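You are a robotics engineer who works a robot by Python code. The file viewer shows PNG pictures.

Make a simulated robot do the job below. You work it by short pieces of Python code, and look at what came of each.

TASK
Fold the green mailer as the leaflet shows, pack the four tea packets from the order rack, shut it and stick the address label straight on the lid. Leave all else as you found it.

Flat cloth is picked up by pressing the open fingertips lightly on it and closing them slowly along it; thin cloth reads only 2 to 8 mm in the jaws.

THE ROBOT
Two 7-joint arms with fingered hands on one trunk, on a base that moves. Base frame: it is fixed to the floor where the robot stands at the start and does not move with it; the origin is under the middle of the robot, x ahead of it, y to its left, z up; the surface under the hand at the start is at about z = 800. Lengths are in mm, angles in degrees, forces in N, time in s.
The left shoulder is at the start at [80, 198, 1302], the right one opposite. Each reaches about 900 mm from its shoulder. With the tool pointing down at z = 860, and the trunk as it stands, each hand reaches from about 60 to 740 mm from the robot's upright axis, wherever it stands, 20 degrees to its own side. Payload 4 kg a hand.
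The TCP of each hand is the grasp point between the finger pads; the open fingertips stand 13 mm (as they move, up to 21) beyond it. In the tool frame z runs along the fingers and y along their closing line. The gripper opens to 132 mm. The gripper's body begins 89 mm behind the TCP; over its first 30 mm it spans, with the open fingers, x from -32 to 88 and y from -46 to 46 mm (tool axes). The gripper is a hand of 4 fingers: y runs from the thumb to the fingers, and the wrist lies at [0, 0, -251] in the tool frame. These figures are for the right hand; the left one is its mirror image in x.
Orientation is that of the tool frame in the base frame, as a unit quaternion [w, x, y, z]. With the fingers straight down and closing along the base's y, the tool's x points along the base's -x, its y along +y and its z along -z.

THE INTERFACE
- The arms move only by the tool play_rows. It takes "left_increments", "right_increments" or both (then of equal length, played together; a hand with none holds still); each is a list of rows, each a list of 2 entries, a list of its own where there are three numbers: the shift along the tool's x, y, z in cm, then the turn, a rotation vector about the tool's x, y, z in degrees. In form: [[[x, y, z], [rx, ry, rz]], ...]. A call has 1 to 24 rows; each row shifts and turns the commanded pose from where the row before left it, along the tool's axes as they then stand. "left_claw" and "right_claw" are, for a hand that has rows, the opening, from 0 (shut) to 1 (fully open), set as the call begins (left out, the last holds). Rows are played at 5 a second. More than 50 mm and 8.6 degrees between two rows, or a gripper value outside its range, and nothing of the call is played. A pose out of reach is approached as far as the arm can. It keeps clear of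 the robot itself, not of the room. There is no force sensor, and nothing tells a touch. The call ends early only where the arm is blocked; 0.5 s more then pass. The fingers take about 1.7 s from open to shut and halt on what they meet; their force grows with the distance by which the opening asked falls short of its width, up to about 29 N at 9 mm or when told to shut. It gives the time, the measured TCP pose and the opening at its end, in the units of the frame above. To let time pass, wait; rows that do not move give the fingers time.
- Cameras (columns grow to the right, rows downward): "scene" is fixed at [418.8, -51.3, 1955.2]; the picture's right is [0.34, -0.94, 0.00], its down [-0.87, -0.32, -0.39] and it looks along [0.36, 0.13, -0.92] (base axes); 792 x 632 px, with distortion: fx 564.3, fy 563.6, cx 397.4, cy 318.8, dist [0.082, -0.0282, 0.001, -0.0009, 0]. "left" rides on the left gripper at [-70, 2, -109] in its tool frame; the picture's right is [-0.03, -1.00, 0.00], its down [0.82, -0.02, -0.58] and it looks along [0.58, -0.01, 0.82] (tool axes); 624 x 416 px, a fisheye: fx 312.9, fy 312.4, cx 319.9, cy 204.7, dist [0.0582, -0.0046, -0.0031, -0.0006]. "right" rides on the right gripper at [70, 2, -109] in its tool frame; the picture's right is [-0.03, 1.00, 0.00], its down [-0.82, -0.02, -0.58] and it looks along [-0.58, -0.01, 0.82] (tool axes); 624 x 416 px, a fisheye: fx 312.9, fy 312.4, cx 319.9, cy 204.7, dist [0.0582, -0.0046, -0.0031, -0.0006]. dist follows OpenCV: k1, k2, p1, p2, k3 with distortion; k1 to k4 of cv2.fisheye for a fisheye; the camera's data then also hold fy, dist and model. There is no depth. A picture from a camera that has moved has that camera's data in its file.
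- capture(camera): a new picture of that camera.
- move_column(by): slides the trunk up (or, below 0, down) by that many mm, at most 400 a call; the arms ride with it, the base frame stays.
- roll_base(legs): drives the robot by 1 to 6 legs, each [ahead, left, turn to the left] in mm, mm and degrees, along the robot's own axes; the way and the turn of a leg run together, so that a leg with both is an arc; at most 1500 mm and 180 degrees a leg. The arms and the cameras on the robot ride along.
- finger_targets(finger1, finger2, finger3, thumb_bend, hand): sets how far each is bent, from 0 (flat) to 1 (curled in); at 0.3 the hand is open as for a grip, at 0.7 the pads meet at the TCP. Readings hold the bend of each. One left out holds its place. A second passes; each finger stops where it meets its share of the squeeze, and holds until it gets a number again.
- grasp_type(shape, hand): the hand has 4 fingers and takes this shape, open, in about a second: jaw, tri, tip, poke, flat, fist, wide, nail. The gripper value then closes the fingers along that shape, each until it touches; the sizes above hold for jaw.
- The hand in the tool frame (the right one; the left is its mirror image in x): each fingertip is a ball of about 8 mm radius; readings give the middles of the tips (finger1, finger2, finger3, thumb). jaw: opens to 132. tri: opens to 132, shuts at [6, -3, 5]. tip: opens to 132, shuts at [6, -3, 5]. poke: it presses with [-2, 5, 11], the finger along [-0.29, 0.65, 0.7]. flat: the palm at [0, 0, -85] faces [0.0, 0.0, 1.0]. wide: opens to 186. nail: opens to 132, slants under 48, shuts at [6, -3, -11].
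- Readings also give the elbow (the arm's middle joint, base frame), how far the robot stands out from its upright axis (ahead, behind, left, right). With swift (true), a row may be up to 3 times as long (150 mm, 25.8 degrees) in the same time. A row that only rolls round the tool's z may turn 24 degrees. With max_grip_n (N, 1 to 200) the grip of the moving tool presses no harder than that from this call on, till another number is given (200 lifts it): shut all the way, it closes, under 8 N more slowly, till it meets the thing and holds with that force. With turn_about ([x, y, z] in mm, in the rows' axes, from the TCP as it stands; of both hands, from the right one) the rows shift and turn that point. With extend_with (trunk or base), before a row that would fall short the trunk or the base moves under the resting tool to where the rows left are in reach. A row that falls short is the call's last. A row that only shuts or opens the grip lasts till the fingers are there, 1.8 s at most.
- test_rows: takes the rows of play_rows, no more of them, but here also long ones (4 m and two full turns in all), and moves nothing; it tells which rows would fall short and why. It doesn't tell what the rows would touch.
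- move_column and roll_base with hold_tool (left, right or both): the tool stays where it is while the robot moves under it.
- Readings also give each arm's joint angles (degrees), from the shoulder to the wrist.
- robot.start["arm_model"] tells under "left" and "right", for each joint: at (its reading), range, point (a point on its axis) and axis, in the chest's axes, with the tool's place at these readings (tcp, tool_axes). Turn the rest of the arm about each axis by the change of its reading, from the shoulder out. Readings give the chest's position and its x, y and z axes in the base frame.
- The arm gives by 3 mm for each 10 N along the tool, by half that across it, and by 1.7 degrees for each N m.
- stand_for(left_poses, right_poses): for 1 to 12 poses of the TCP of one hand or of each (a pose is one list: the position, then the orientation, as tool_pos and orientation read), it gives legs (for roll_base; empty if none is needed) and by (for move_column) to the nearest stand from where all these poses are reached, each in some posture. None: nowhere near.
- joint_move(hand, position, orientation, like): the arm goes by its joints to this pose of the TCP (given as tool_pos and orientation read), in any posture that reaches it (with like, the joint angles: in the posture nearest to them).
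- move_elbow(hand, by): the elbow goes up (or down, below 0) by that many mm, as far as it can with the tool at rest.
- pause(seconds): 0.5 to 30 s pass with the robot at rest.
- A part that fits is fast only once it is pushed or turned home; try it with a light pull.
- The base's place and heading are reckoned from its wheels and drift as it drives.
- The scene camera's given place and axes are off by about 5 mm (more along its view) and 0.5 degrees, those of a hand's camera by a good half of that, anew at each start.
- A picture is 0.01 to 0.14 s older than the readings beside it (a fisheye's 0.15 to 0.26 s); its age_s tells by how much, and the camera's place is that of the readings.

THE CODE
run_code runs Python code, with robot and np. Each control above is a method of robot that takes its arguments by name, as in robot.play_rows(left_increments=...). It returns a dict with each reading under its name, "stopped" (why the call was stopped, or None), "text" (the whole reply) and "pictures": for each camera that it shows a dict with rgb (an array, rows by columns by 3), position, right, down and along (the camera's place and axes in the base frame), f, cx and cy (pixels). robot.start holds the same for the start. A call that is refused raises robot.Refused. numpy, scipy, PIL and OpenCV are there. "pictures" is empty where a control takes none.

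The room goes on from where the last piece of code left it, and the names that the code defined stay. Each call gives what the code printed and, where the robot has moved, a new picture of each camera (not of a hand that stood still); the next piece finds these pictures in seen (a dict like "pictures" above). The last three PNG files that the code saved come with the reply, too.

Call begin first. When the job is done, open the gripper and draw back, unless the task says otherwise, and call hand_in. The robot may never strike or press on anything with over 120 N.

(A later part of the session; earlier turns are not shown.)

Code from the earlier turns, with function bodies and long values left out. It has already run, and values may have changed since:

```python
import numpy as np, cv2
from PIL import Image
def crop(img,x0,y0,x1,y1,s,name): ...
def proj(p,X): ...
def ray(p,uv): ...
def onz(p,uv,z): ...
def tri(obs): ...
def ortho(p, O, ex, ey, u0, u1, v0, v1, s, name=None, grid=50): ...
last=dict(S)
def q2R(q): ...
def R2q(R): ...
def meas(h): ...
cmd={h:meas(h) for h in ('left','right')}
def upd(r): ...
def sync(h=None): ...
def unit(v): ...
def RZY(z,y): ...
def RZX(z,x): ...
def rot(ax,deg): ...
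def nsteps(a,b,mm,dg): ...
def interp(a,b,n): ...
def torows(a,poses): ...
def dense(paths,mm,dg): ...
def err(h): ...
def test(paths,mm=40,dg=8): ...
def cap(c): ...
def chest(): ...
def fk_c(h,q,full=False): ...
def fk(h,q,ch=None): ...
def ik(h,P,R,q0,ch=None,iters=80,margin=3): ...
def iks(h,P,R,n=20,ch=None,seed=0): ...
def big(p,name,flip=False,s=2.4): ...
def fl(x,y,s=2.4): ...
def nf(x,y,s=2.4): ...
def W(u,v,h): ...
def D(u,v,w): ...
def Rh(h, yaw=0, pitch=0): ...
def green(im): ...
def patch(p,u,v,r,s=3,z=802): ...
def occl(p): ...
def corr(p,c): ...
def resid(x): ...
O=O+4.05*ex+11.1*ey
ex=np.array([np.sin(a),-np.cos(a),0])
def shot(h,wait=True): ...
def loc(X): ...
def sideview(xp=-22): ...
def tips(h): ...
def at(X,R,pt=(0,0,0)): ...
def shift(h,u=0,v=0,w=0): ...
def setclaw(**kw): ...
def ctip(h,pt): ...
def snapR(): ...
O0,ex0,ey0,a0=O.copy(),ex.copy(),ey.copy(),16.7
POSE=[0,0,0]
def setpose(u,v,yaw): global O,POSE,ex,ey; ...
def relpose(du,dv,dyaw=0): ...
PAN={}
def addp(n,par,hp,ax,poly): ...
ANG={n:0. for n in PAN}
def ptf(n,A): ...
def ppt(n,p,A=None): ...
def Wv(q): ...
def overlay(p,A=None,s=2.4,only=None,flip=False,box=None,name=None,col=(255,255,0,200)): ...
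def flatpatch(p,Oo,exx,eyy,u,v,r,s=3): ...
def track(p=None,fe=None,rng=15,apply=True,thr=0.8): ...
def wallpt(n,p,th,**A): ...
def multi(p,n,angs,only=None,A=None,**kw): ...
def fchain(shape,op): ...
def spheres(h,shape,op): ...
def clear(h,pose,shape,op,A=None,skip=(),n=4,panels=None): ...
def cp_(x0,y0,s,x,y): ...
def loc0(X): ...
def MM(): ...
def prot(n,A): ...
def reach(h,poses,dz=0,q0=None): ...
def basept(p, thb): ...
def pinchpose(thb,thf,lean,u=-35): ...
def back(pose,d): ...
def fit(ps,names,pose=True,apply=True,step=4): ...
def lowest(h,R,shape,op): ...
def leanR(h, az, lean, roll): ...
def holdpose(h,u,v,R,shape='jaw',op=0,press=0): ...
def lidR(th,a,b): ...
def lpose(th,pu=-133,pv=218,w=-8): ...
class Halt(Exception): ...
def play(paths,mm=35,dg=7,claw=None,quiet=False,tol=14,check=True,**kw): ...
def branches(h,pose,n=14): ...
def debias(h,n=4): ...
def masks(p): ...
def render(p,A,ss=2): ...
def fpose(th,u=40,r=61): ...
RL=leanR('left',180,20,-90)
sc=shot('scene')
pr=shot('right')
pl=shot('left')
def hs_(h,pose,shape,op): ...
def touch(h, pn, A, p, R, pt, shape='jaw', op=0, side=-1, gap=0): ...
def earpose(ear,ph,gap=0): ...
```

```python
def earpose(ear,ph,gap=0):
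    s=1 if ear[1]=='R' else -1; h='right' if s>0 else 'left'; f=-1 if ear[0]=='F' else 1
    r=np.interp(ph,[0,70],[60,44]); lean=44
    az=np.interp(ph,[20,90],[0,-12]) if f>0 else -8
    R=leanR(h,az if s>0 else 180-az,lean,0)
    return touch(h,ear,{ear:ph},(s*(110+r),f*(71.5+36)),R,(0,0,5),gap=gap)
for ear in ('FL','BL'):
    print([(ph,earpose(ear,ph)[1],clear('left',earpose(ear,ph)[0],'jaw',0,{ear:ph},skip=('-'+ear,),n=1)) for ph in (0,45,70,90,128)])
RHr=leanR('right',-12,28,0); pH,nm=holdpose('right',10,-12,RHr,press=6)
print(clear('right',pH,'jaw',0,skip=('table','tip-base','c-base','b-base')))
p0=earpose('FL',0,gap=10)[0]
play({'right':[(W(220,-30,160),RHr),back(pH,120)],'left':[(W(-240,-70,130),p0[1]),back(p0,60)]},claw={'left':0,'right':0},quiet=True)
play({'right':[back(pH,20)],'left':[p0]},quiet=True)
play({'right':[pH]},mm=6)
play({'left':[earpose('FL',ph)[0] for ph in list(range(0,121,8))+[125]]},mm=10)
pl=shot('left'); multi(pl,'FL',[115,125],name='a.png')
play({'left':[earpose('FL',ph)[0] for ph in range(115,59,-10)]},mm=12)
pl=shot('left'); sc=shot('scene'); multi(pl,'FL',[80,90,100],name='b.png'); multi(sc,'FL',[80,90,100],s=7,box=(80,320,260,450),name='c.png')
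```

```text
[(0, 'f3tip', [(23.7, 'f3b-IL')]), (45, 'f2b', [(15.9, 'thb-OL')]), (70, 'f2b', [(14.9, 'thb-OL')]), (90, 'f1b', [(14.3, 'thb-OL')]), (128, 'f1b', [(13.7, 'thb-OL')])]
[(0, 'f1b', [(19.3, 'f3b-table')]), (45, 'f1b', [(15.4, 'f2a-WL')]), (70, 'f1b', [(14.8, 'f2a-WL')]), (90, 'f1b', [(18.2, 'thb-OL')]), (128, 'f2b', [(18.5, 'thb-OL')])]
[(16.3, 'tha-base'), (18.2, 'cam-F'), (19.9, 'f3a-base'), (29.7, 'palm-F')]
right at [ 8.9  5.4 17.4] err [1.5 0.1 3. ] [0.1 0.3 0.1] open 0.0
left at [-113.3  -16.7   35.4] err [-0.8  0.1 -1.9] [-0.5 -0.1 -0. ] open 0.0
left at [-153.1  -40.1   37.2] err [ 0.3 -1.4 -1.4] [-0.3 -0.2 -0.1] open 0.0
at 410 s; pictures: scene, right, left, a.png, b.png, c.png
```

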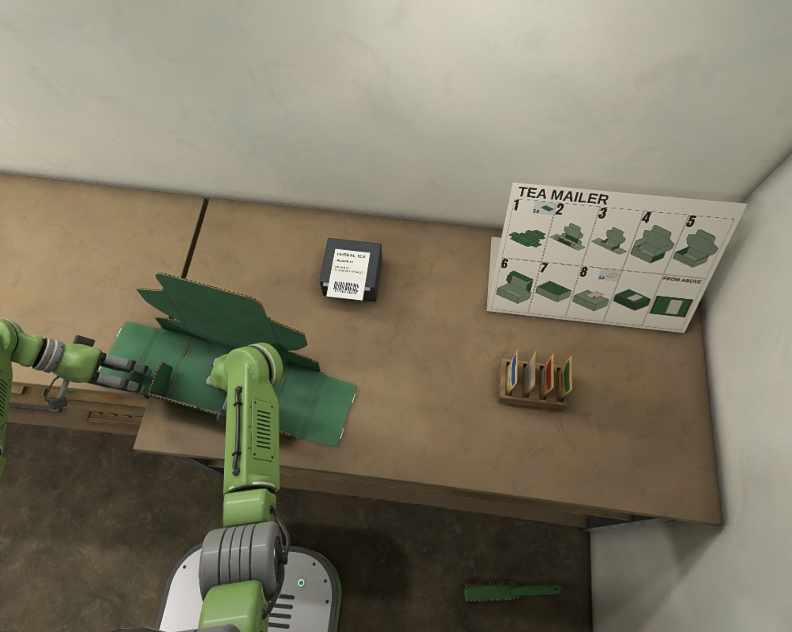

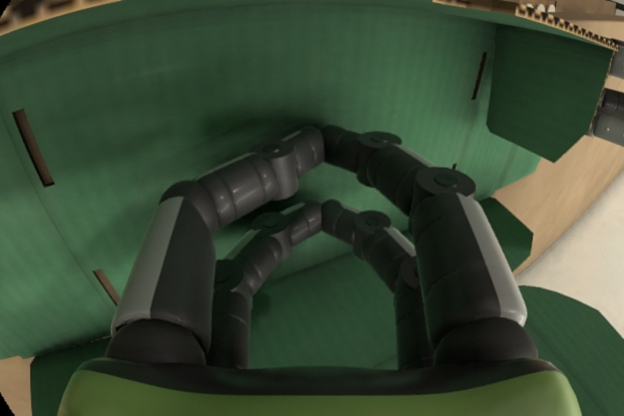

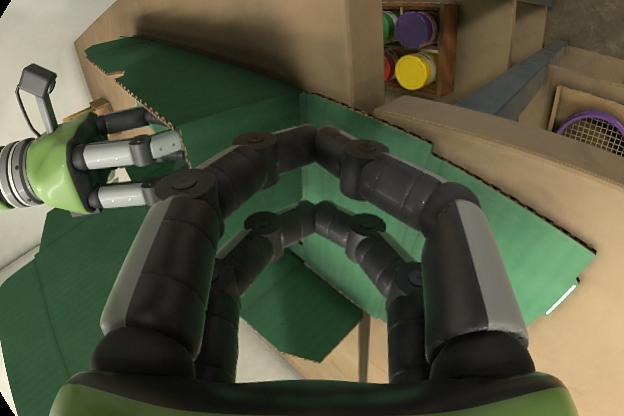

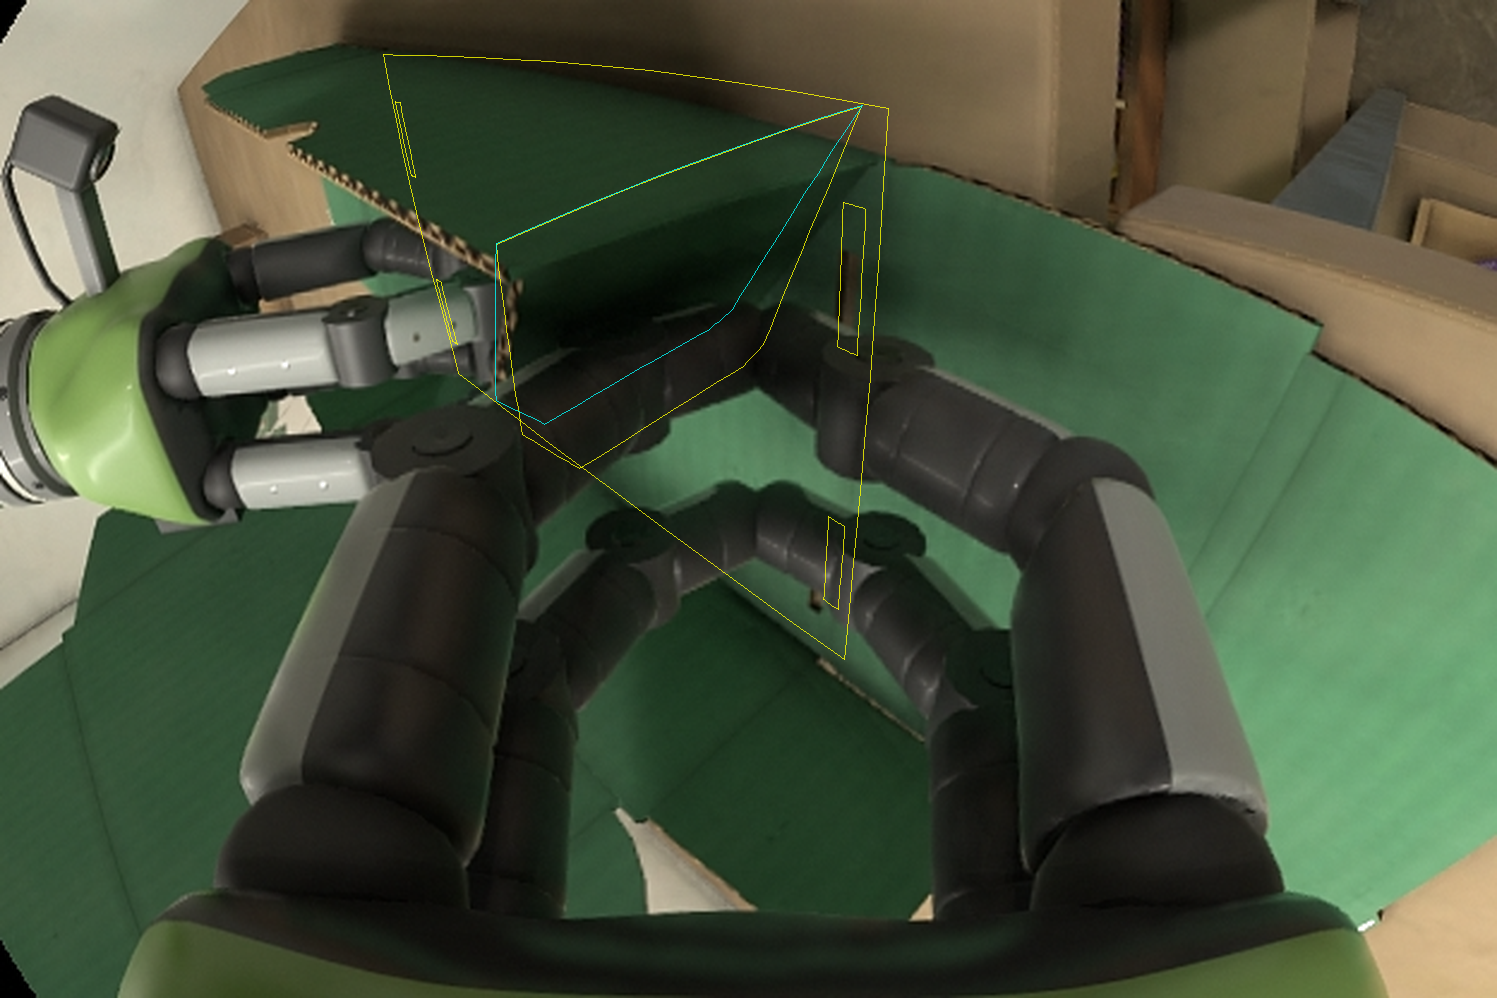

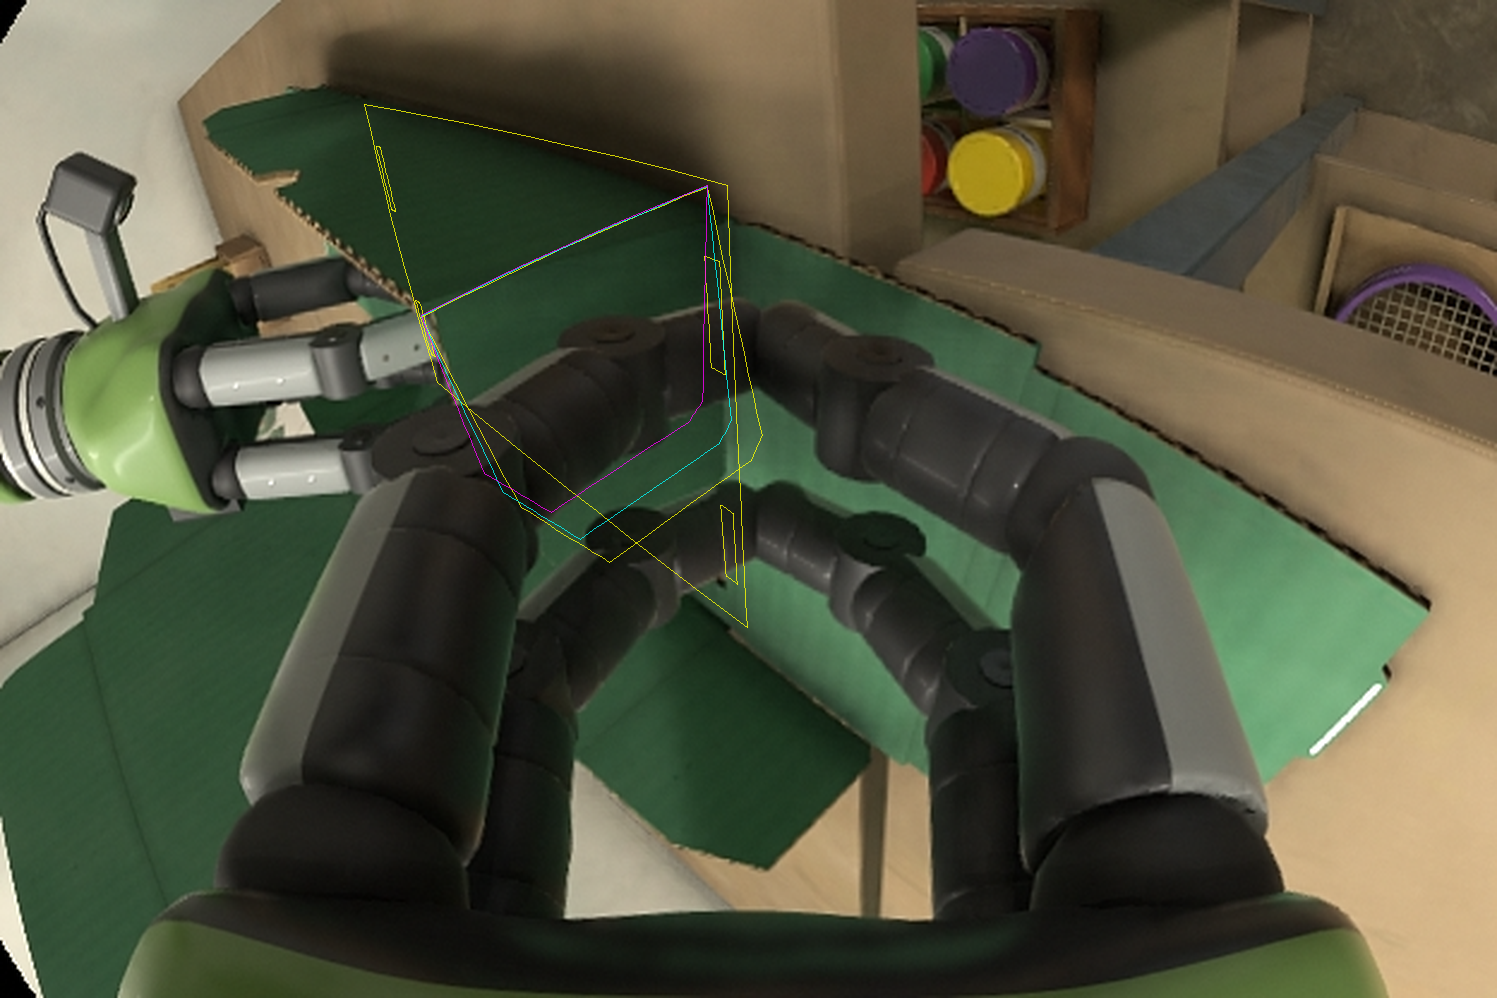

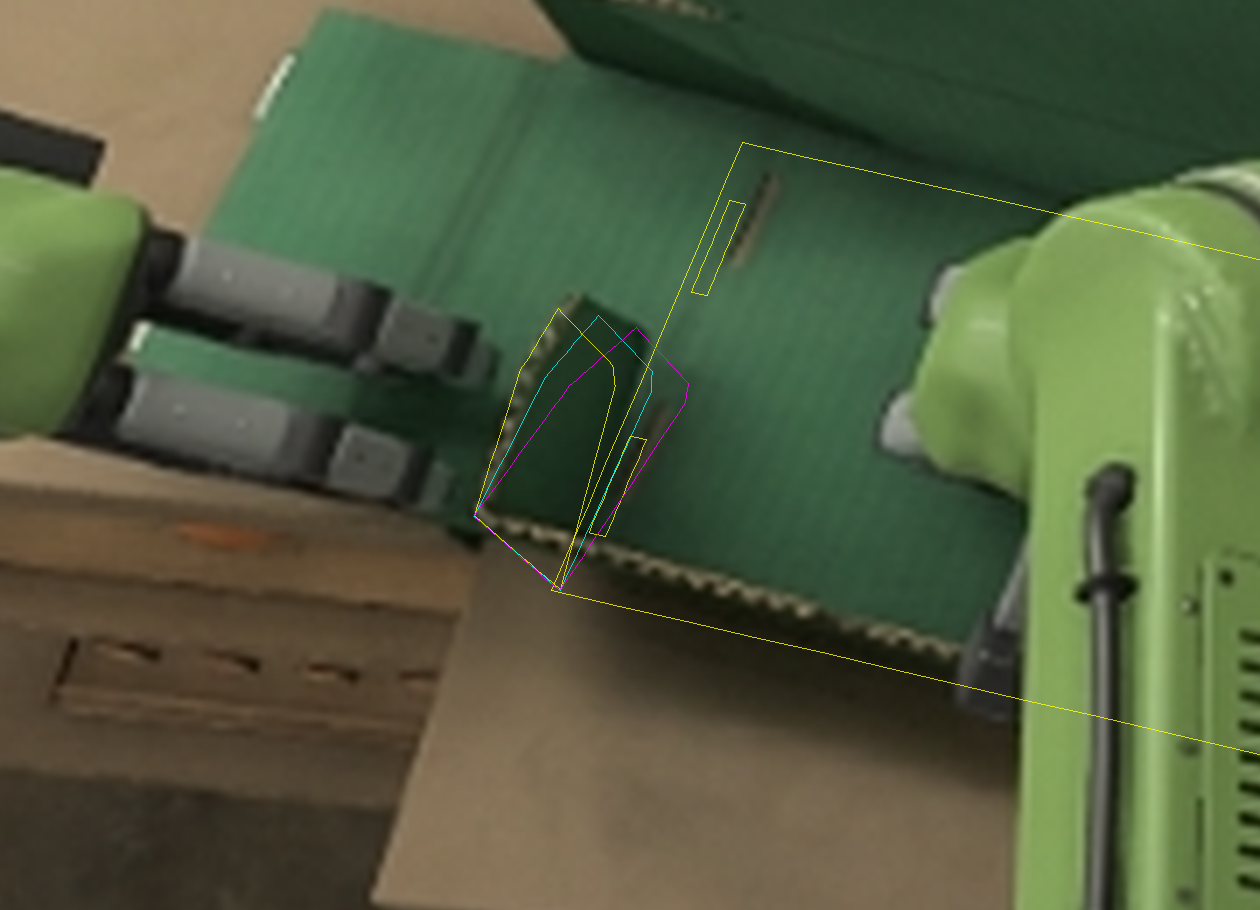

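```python
def viewposes(hL=130,d=230):
    return {'left':[(W(-d,0,hL),leanR('left',180,20,-90))],'right':[(W(d,0,hL),leanR('right',0,20,90))]}
play({'left':[shift('left',-50,0,40)],'right':[shift('right',0,0,10),back(cmd['right'],130)]},quiet=True)
play(viewposes(),claw={'left':1,'right':1},quiet=True); upd(robot.pause(seconds=1))
def look(names,**kw):
    global sc,pr,pl
    sc=shot('scene'); pr=shot('right'); pl=shot('left',False)
    fit([sc,pr,pl],names,**kw)
    c=proj(sc,W(0,0,40))[0]
    overlay(sc,s=4,box=(c[0]-170,c[1]-130,c[0]+170,c[1]+100),name='a.png')
    Image.fromarray(np.hstack([np.array(overlay(p,s=2.6,box=(170,0,470,380))) for p in (pl,pr)])).save('b.png')
relpose(3,6,-2.5); ANG.update(F=84,FL=82)
look(['B','F'])
```

```text
fit {'B': (86.4, 0.1), 'F': (86.2, 0.5), 'u': (15.8, 0.2), 'v': (-32.3, 0.2), 'yaw': (-13.0, 0.1)}
at 417 s; pictures: scene, right, left, a.png, b.png
```

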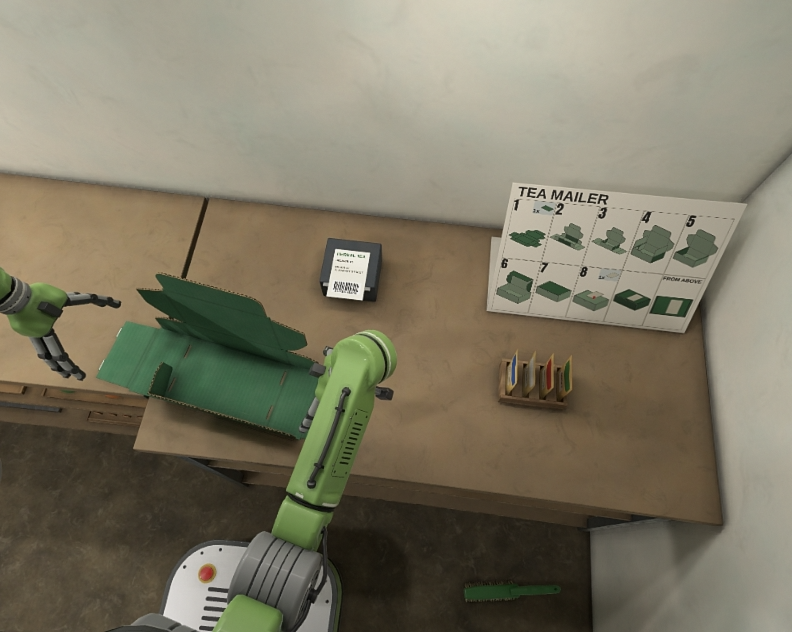

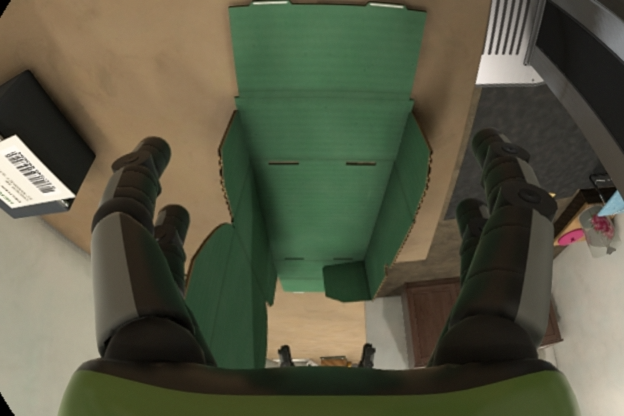

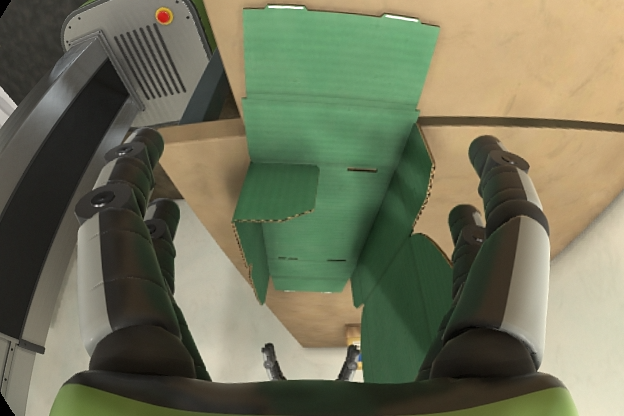

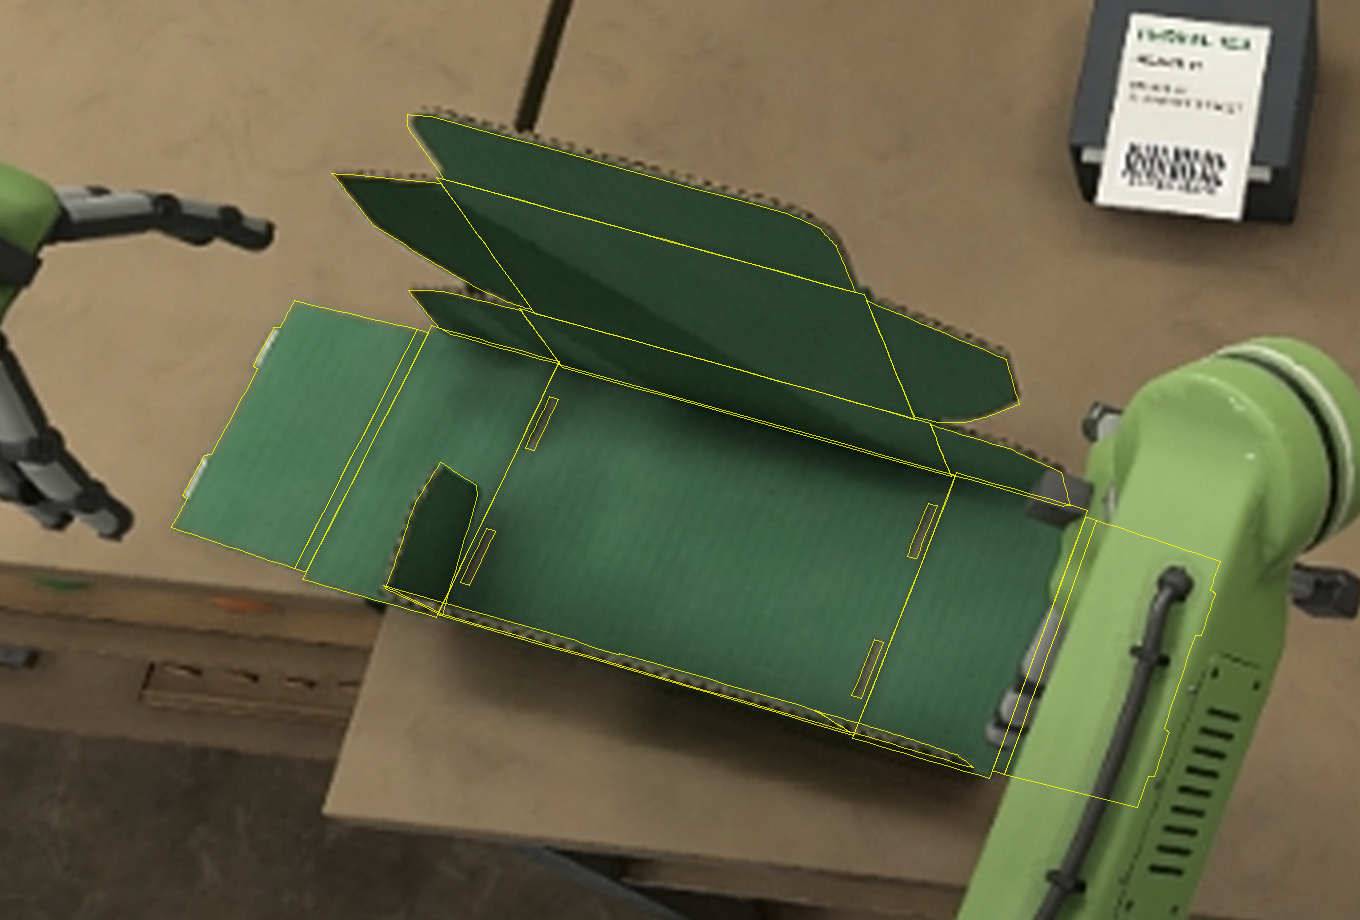

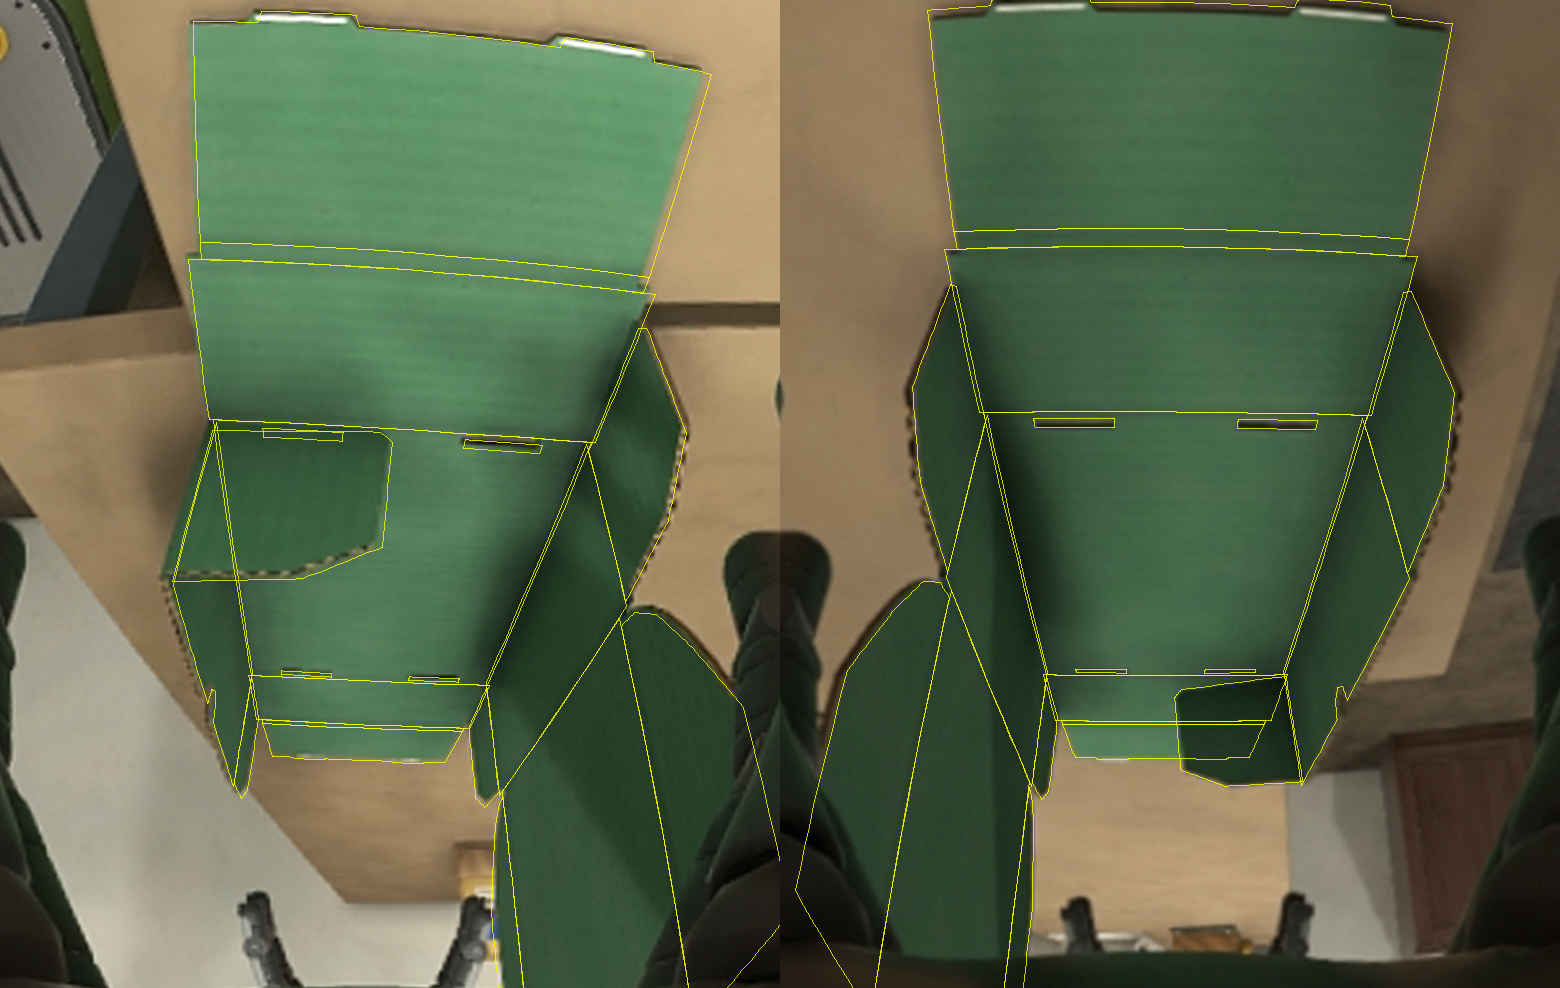

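```python
ANG.update(F=85,FL=82)
def padhold(h,u,v,press=6,roll=0,lean=0,op=132):
    R=leanR(h,-90,lean,roll); return at(W(u,v,10-press),R,(0,0,5))
pH=padhold('right',22,-10); print(clear('right',pH,'jaw',132,{'BL':128},skip=('table','tip-base','c-base','b-base')))
p0=earpose('BL',0,gap=10)[0]
play({'right':[(W(200,-20,150),pH[1]),back(pH,130)],'left':[(W(-260,70,110),p0[1]),back(p0,60)]},claw={'left':0,'right':1},quiet=True)
play({'right':[back(pH,20)],'left':[p0]},quiet=True)
play({'right':[pH]},mm=6); print(tips('right').tolist())
play({'left':[earpose('BL',ph)[0] for ph in list(range(0,121,8))+[124]]},mm=10)
sc=shot('scene'); pr=shot('right'); multi(pr,'BL',[115,125],name='a.png')
play({'left':[earpose('BL',ph)[0] for ph in range(115,59,-10)]+[shift('left',-90,20,30)]},mm=12)
sc=shot('scene'); multi(sc,'BL',[80,90,100],s=7,box=(90,300,270,430),name='c.png')
```

```text
[(8.6, 'f3tip-OR'), (8.6, 'thtip-OR'), (11.1, 'f3c-OR'), (11.1, 'thc-OR')]
Traceback (most recent call last):
  File "code78", line 7, in <module>
    play({'right':[(W(200,-20,150),pH[1]),back(pH,130)],'left':[(W(-260,70,110),p0[1]),back(p0,60)]},claw={'left':0,'right':1},quiet=True)
    ~~~~^^^^^^^^^^^^^^^^^^^^^^^^^^^^^^^^^^^^^^^^^^^^^^^^^^^^^^^^^^^^^^^^^^^^^^^^^^^^^^^^^^^^^^^^^^^^^^^^^^^^^^^^^^^^^^^^^^^^^^^^^^^^^^^^^^
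  File "code55", line 9, in play
    if 'short' in t: raise Halt('NOT PLAYED: '+t[:700])
                     ^^^^^^^^^^^^^^^^^^^^^^^^^^^^^^^^^^
Halt: NOT PLAYED: left hand would fall short: row 8, 9, 10, 11, 12, 13, 14, 18, 20 (row 8: the arm is stretched; short by 3.0 mm and 2.0 degrees; no clear posture reaches the last pose from here; it does with the base 100.0 mm ahead and 0.0 to the left and the trunk moved by -150.0; with extend_with the robot looks for a place from which the rows are in reach)
left fingertips at the last pose, as now bent (base frame): [[713.0, 564.0, 926.0], [749.0, 567.0, 927.0], [742.0, 673.0, 824.0], [706.0, 670.0, 824.0]]
right fingertips at the last pose, as now bent (base frame): [[597.0, 450.0, 934.0], [633.0, 452.0, 934.0], [642.0, 304.0, 934.0], [606.0, 302.0, 934.0]]
at 417 s; pictures: scene
```

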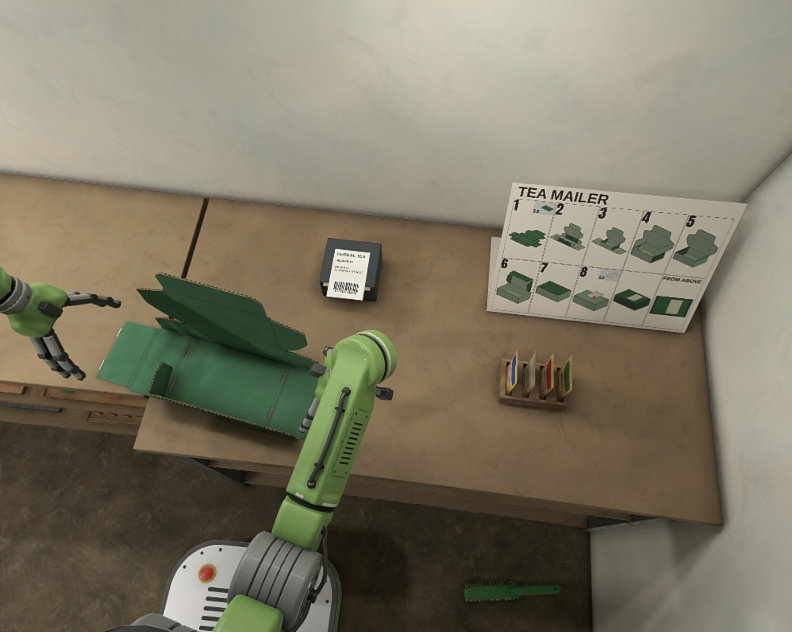

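```python
def frame_of(pose3):
    a=np.radians(a0+pose3[2]); return O0+pose3[0]*ex0+pose3[1]*ey0, np.stack([[np.sin(a),-np.cos(a),0],[np.cos(a),np.sin(a),0],[0,0,1]],1)
def carried(pose,to):
    Oa,Ma=frame_of(POSE); Ob,Mb=frame_of(to); T=Mb@Ma.T; return (Ob+T@(pose[0]-Oa),T@pose[1])
pp=at(Wv(ppt('F',(0,-71.5-38,1))),rot(ex,8)@Rh('right',90),(0,0,5))
print(clear('right',pp,'jaw',30))
play({'right':[(W(150,-70,150),pp[1]),back(pp,80)]},claw={'right':0.25},quiet=True)
play({'right':[pp]},mm=15)
setclaw(right=0)
to=(12,-68,-2.5)
play({'right':[carried(pp,to)]},mm=5,dg=1.5)
setpose(*to)
setclaw(right=0.25); play({'right':[back(cmd['right'],80)]},quiet=True)
play(viewposes(),claw={'left':1,'right':1},quiet=True); upd(robot.pause(seconds=1))
look(['B','F'])
```

```text
[(13.1, 'f1tip-F'), (13.1, 'f2tip-F'), (13.1, 'f3tip-F'), (13.1, 'thtip-F')]
right at [ -0.4 -76.3  45.4] err [-0.5 -0.8  1.6] [-0.1  0.   0.1] open 32.4
right at [  19.8 -110.5   44.6] err [ 1.8 -0.5  0.8] [-0.1 -0.1  0.1] open 0.0
fit {'B': (85.6, 0.1), 'F': (85.1, 0.5), 'u': (14.0, 0.2), 'v': (-66.4, 0.2), 'yaw': (-3.3, 0.1)}
at 433 s; pictures: scene, right, left, a.png, b.png
```

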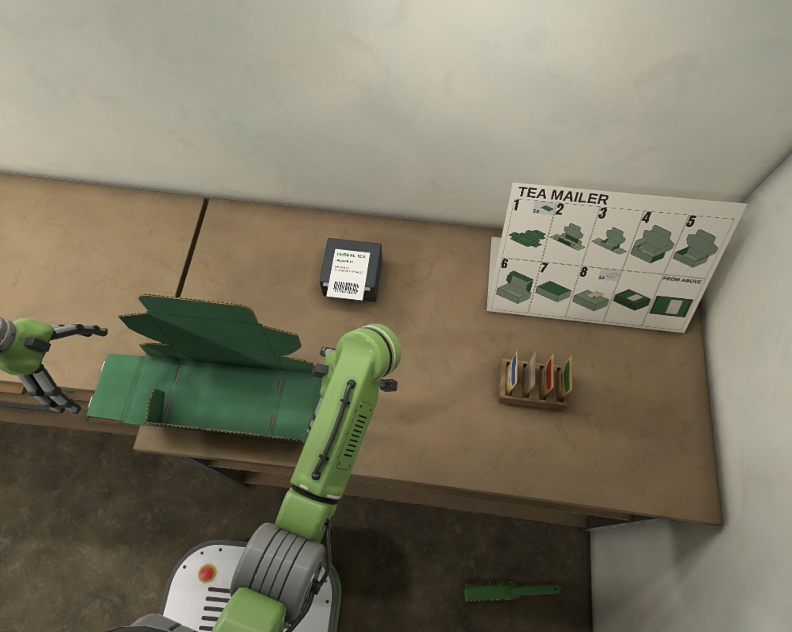

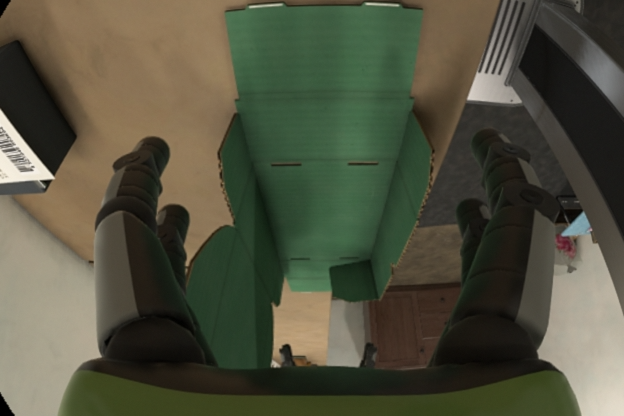

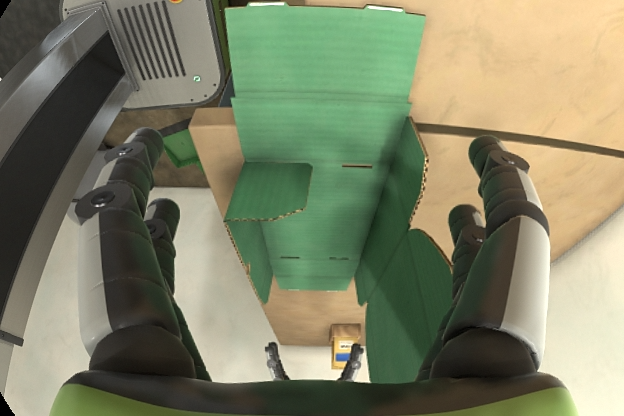

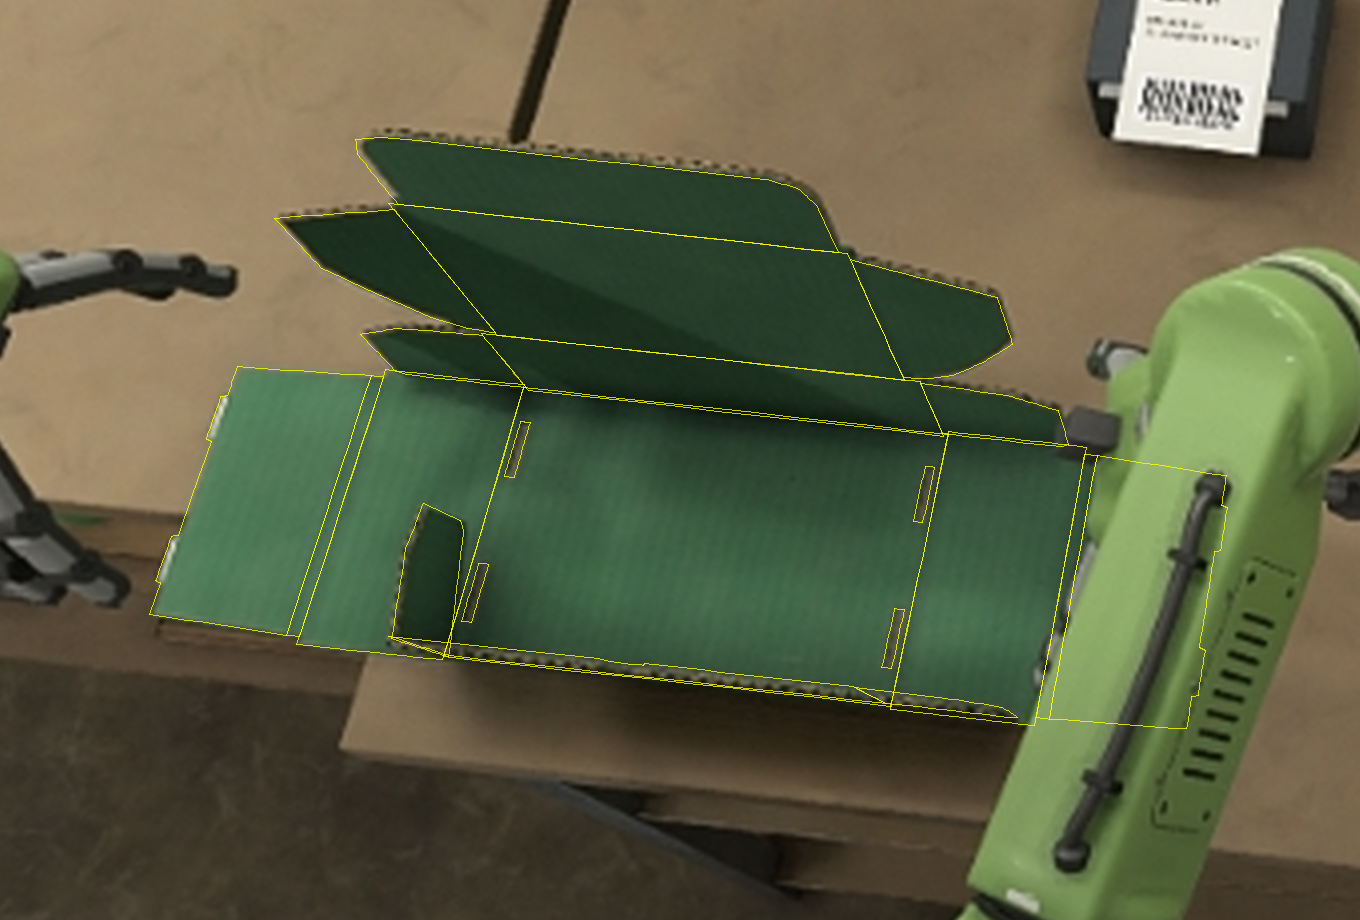

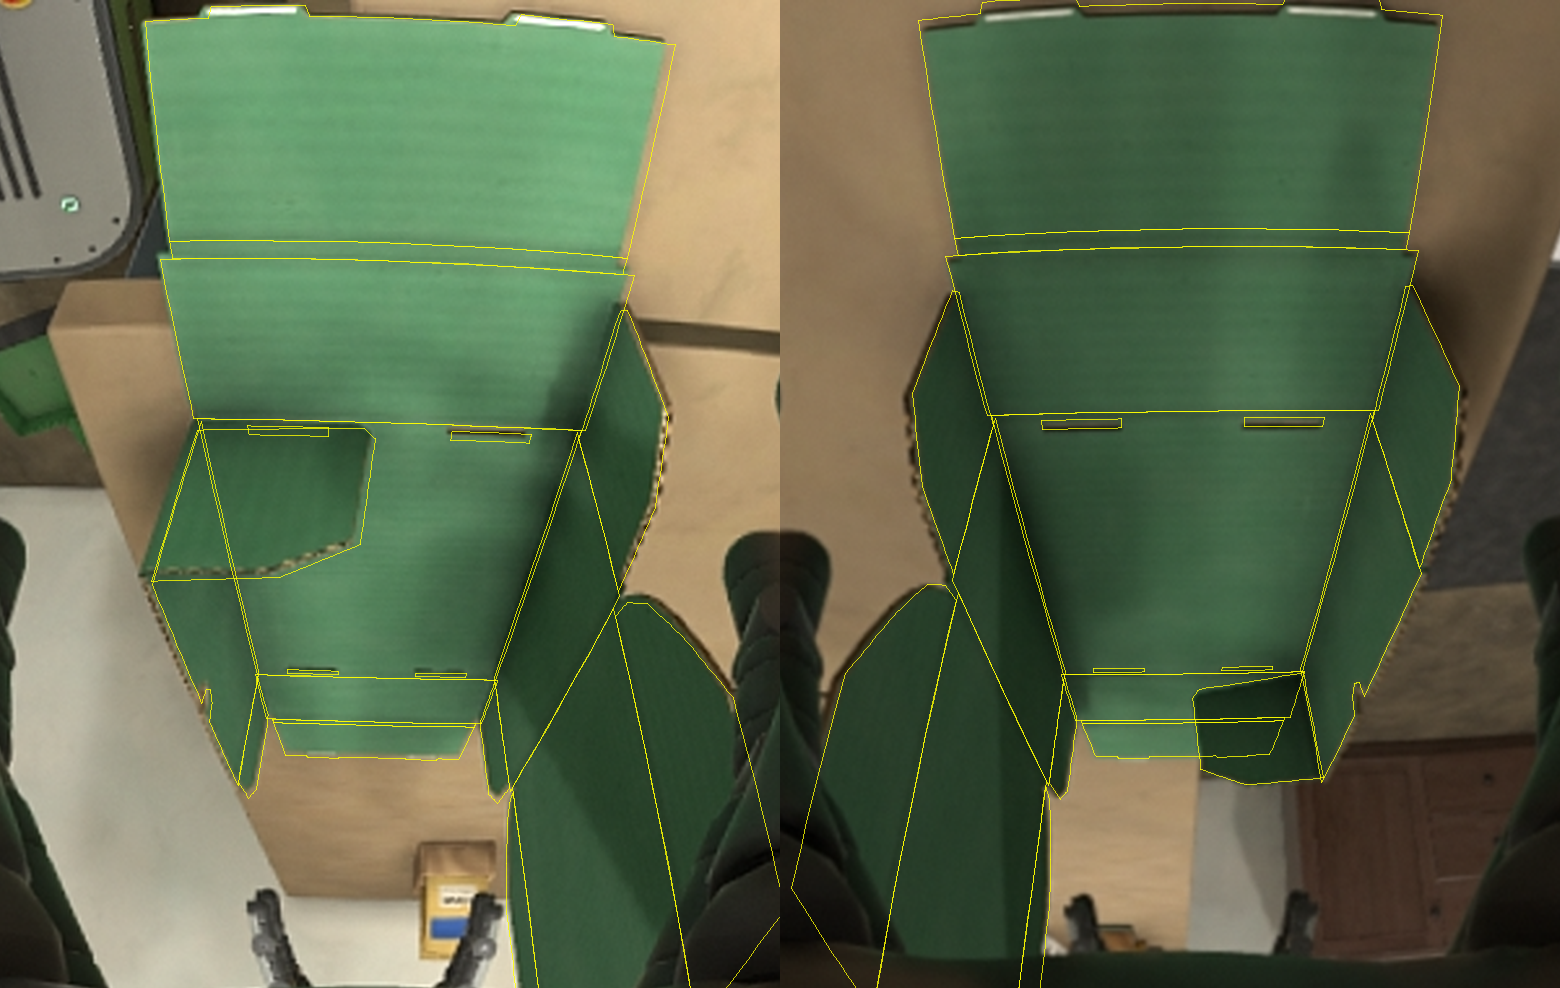

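```python
ANG.update(F=84)
pH=padhold('right',22,-10); print(clear('right',pH,'jaw',132,{'BL':128},skip=('table','tip-base','c-base','b-base','-OR')))
p0=earpose('BL',0,gap=10)[0]
play({'right':[(W(200,-20,150),pH[1]),back(pH,130)],'left':[(W(-260,50,110),p0[1]),back(p0,50)]},claw={'left':0,'right':1},quiet=True)
play({'right':[back(pH,20)],'left':[p0]},quiet=True)
play({'right':[pH]},mm=6); print(tips('right').tolist())
play({'left':[earpose('BL',ph)[0] for ph in list(range(0,121,8))+[124]]},mm=10)
sc=shot('scene'); pr=shot('right'); multi(pr,'BL',[115,125],name='a.png')
play({'left':[earpose('BL',ph)[0] for ph in range(115,59,-10)]+[shift('left',-90,0,30)]},mm=12)
sc=shot('scene'); multi(sc,'BL',[80,90,100],s=7,box=(80,320,260,450),name='c.png')
```

```text
[(12.4, 'f2c-BL'), (12.6, 'f2b-BL'), (13.8, 'f2tip-BL'), (22.3, 'f2a-BL')]
Traceback (most recent call last):
  File "code80", line 5, in <module>
    play({'right':[(W(200,-20,150),pH[1]),back(pH,130)],'left':[(W(-260,50,110),p0[1]),back(p0,50)]},claw={'left':0,'right':1},quiet=True)
    ~~~~^^^^^^^^^^^^^^^^^^^^^^^^^^^^^^^^^^^^^^^^^^^^^^^^^^^^^^^^^^^^^^^^^^^^^^^^^^^^^^^^^^^^^^^^^^^^^^^^^^^^^^^^^^^^^^^^^^^^^^^^^^^^^^^^^^
  File "code55", line 9, in play
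    if 'short' in t: raise Halt('NOT PLAYED: '+t[:700])
                     ^^^^^^^^^^^^^^^^^^^^^^^^^^^^^^^^^^
Halt: NOT PLAYED: left hand would fall short: row 20 (row 20: the arm is stretched; short by 13.0 mm and 0.0 degrees; the last pose is in reach with the trunk moved by -150.0 mm; with extend_with the robot looks for a place from which the rows are in reach)
left fingertips at the last pose, as now bent (base frame): [[653.0, 561.0, 918.0], [688.0, 569.0, 920.0], [664.0, 672.0, 816.0], [629.0, 664.0, 816.0]]
right fingertips at the last pose, as now bent (base frame): [[555.0, 436.0, 935.0], [590.0, 444.0, 935.0], [624.0, 300.0, 934.0], [589.0, 292.0, 934.0]]
at 433 s; pictures: scene
```

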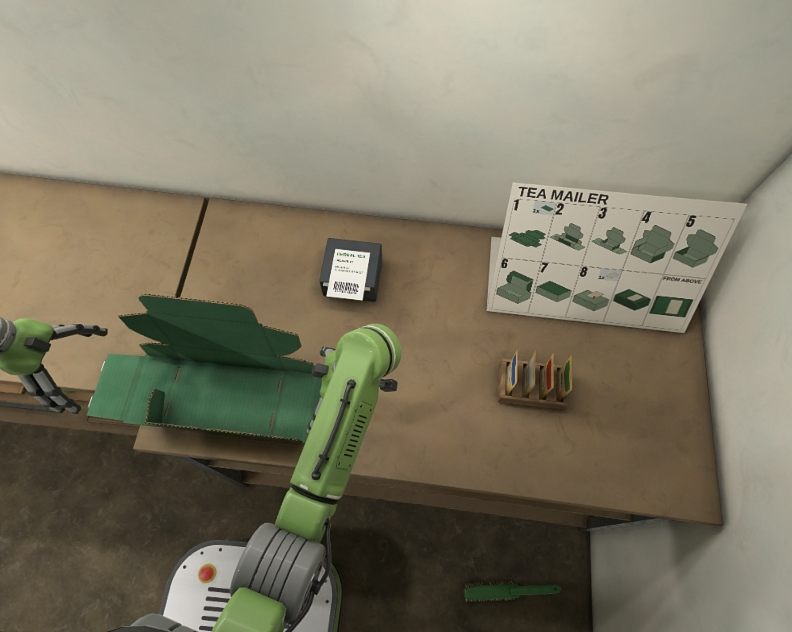

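```python
r=upd(robot.move_column(by=-90,hold_tool='both')); print(last['chest position'],err('left'),err('right'))
debias('left'); debias('right')
play({'right':[(W(200,-20,130),pH[1]),back(pH,120)],'left':[(W(-260,50,110),p0[1]),back(p0,50)]},claw={'left':0,'right':1},quiet=True)
play({'right':[back(pH,20)],'left':[p0]},quiet=True)
play({'right':[pH]},mm=6); print(tips('right').tolist())
play({'left':[earpose('BL',ph)[0] for ph in list(range(0,121,8))+[124]]},mm=10)
sc=shot('scene'); pr=shot('right'); multi(pr,'BL',[115,125],name='a.png')
play({'left':[earpose('BL',ph)[0] for ph in range(115,59,-10)]+[shift('left',-90,0,30)]},mm=12)
sc=shot('scene'); multi(sc,'BL',[80,90,100],s=7,box=(80,320,260,450),name='c.png')
```

```text
[133.8, 264.8, 1349.7] (array([ 0.1, -0.1, -1.3]), array([-0.2,  0.1, -0.4])) (array([0.6, 1.7, 0.8]), array([ 0., -0., -0.]))
debias left [ 0.8 -0.6 -0.8] [0.2 0.7 0.6]
debias right [0.8 1.5 0.9] [0.3 1.  0.6]
Traceback (most recent call last):
  File "code81", line 5, in <module>
    play({'right':[back(pH,20)],'left':[p0]},quiet=True)
    ~~~~^^^^^^^^^^^^^^^^^^^^^^^^^^^^^^^^^^^^^^^^^^^^^^^^
  File "code55", line 9, in play
    if 'short' in t: raise Halt('NOT PLAYED: '+t[:700])
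                     ^^^^^^^^^^^^^^^^^^^^^^^^^^^^^^^^^^
Halt: NOT PLAYED: left hand would fall short: row 3 (row 3: the arm is stretched; short by 9.0 mm and 0.0 degrees; the last pose is in reach with the trunk moved by -150.0 mm; with extend_with the robot looks for a place from which the rows are in reach)
left fingertips at the last pose, as now bent (base frame): [[649.0, 575.0, 837.0], [685.0, 582.0, 838.0], [682.0, 592.0, 828.0], [647.0, 585.0, 827.0]]
right fingertips at the last pose, as now bent (base frame): [[555.0, 436.0, 824.0], [590.0, 444.0, 824.0], [624.0, 300.0, 824.0], [589.0, 292.0, 824.0]]
at 445 s; pictures: scene, right, left
```

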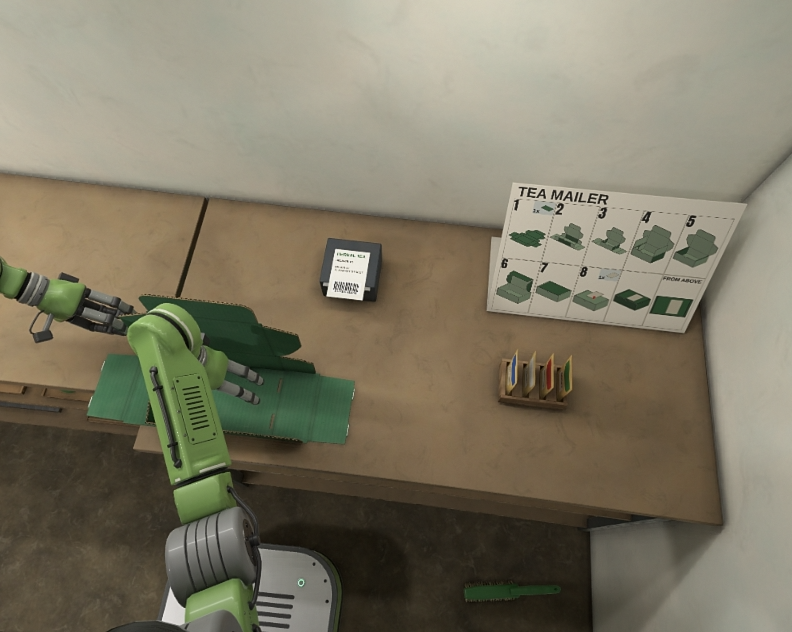

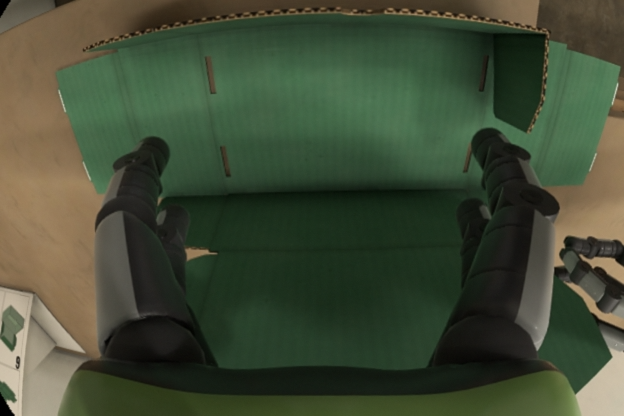

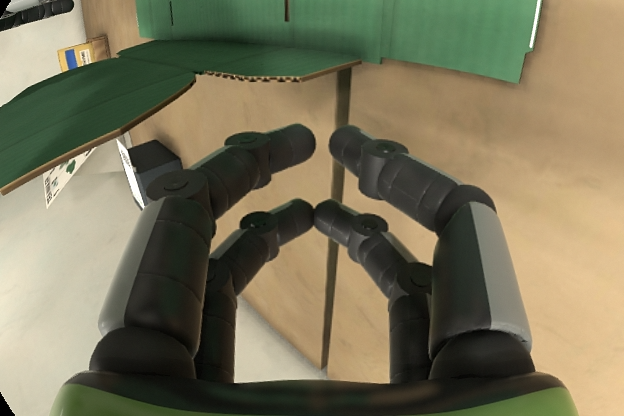

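```python
r=upd(robot.move_column(by=-70,hold_tool='both')); print(r['text'][:150],last['chest position'],err('left'),err('right'),last['right_joint angles'])
play({'right':[back(pH,20)],'left':[p0]},quiet=False)
play({'right':[pH]},mm=6); print(tips('right').tolist(),last['chest position'])
play({'left':[earpose('BL',ph)[0] for ph in list(range(0,121,8))+[124]]},mm=10)
sc=shot('scene'); pr=shot('right'); multi(pr,'BL',[115,125],name='a.png')
play({'left':[earpose('BL',ph)[0] for ph in range(115,59,-10)]+[shift('left',-90,0,30)]},mm=12)
sc=shot('scene'); multi(sc,'BL',[80,90,100],s=7,box=(80,320,260,450),name='c.png')
```

```text
time: 448.1
left_tool_pos: [657.5, 622.2, 874.4]
left_orientation: [0.375, 0.92, 0.105, 0.041]
left_opening: 0.0
left_shape: jaw
left_bend: [0.72, 0.7 [134.7, 266.3, 1333.5] (array([0.4, 1.5, 1. ]), array([-0.4,  0.1, -0.4])) (array([-0.8,  0.4,  0.2]), array([-0.2,  0.1,  0.1])) [-25.4, -14.6, 82.5, 37.6, 48.5, -132.8, -14.9]
right at [22.8 -8.5 30.6] err [0.8 1.6 1.6] [-0.3  0.2  0.1] open 131.7
left at [-173.4  112.7   39.9] err [ 0.1 -1.5  2.5] [-0.4  0.1 -0.4] open 0.0
right at [22.9 -9.6 15.5] err [0.9 0.4 6.5] [-0.1 -0.1  0.1] open 131.7
[[-51.2, -27.9, 10.8], [-51.0, 8.4, 10.5], [98.3, 8.4, 10.0], [98.2, -28.0, 10.7]] [132.0, 264.9, 1331.9]
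left at [-110.    22.    47.9] err [-1.5 -2.   3.6] [-0.1  0.1 -0.1] open 0.0
left at [-199.6   22.3   77.5] err [-1.2 -1.7  3.2] [-0.1  0.1 -0. ] open 0.0
at 458 s; pictures: scene, right, left, a.png, c.png
```

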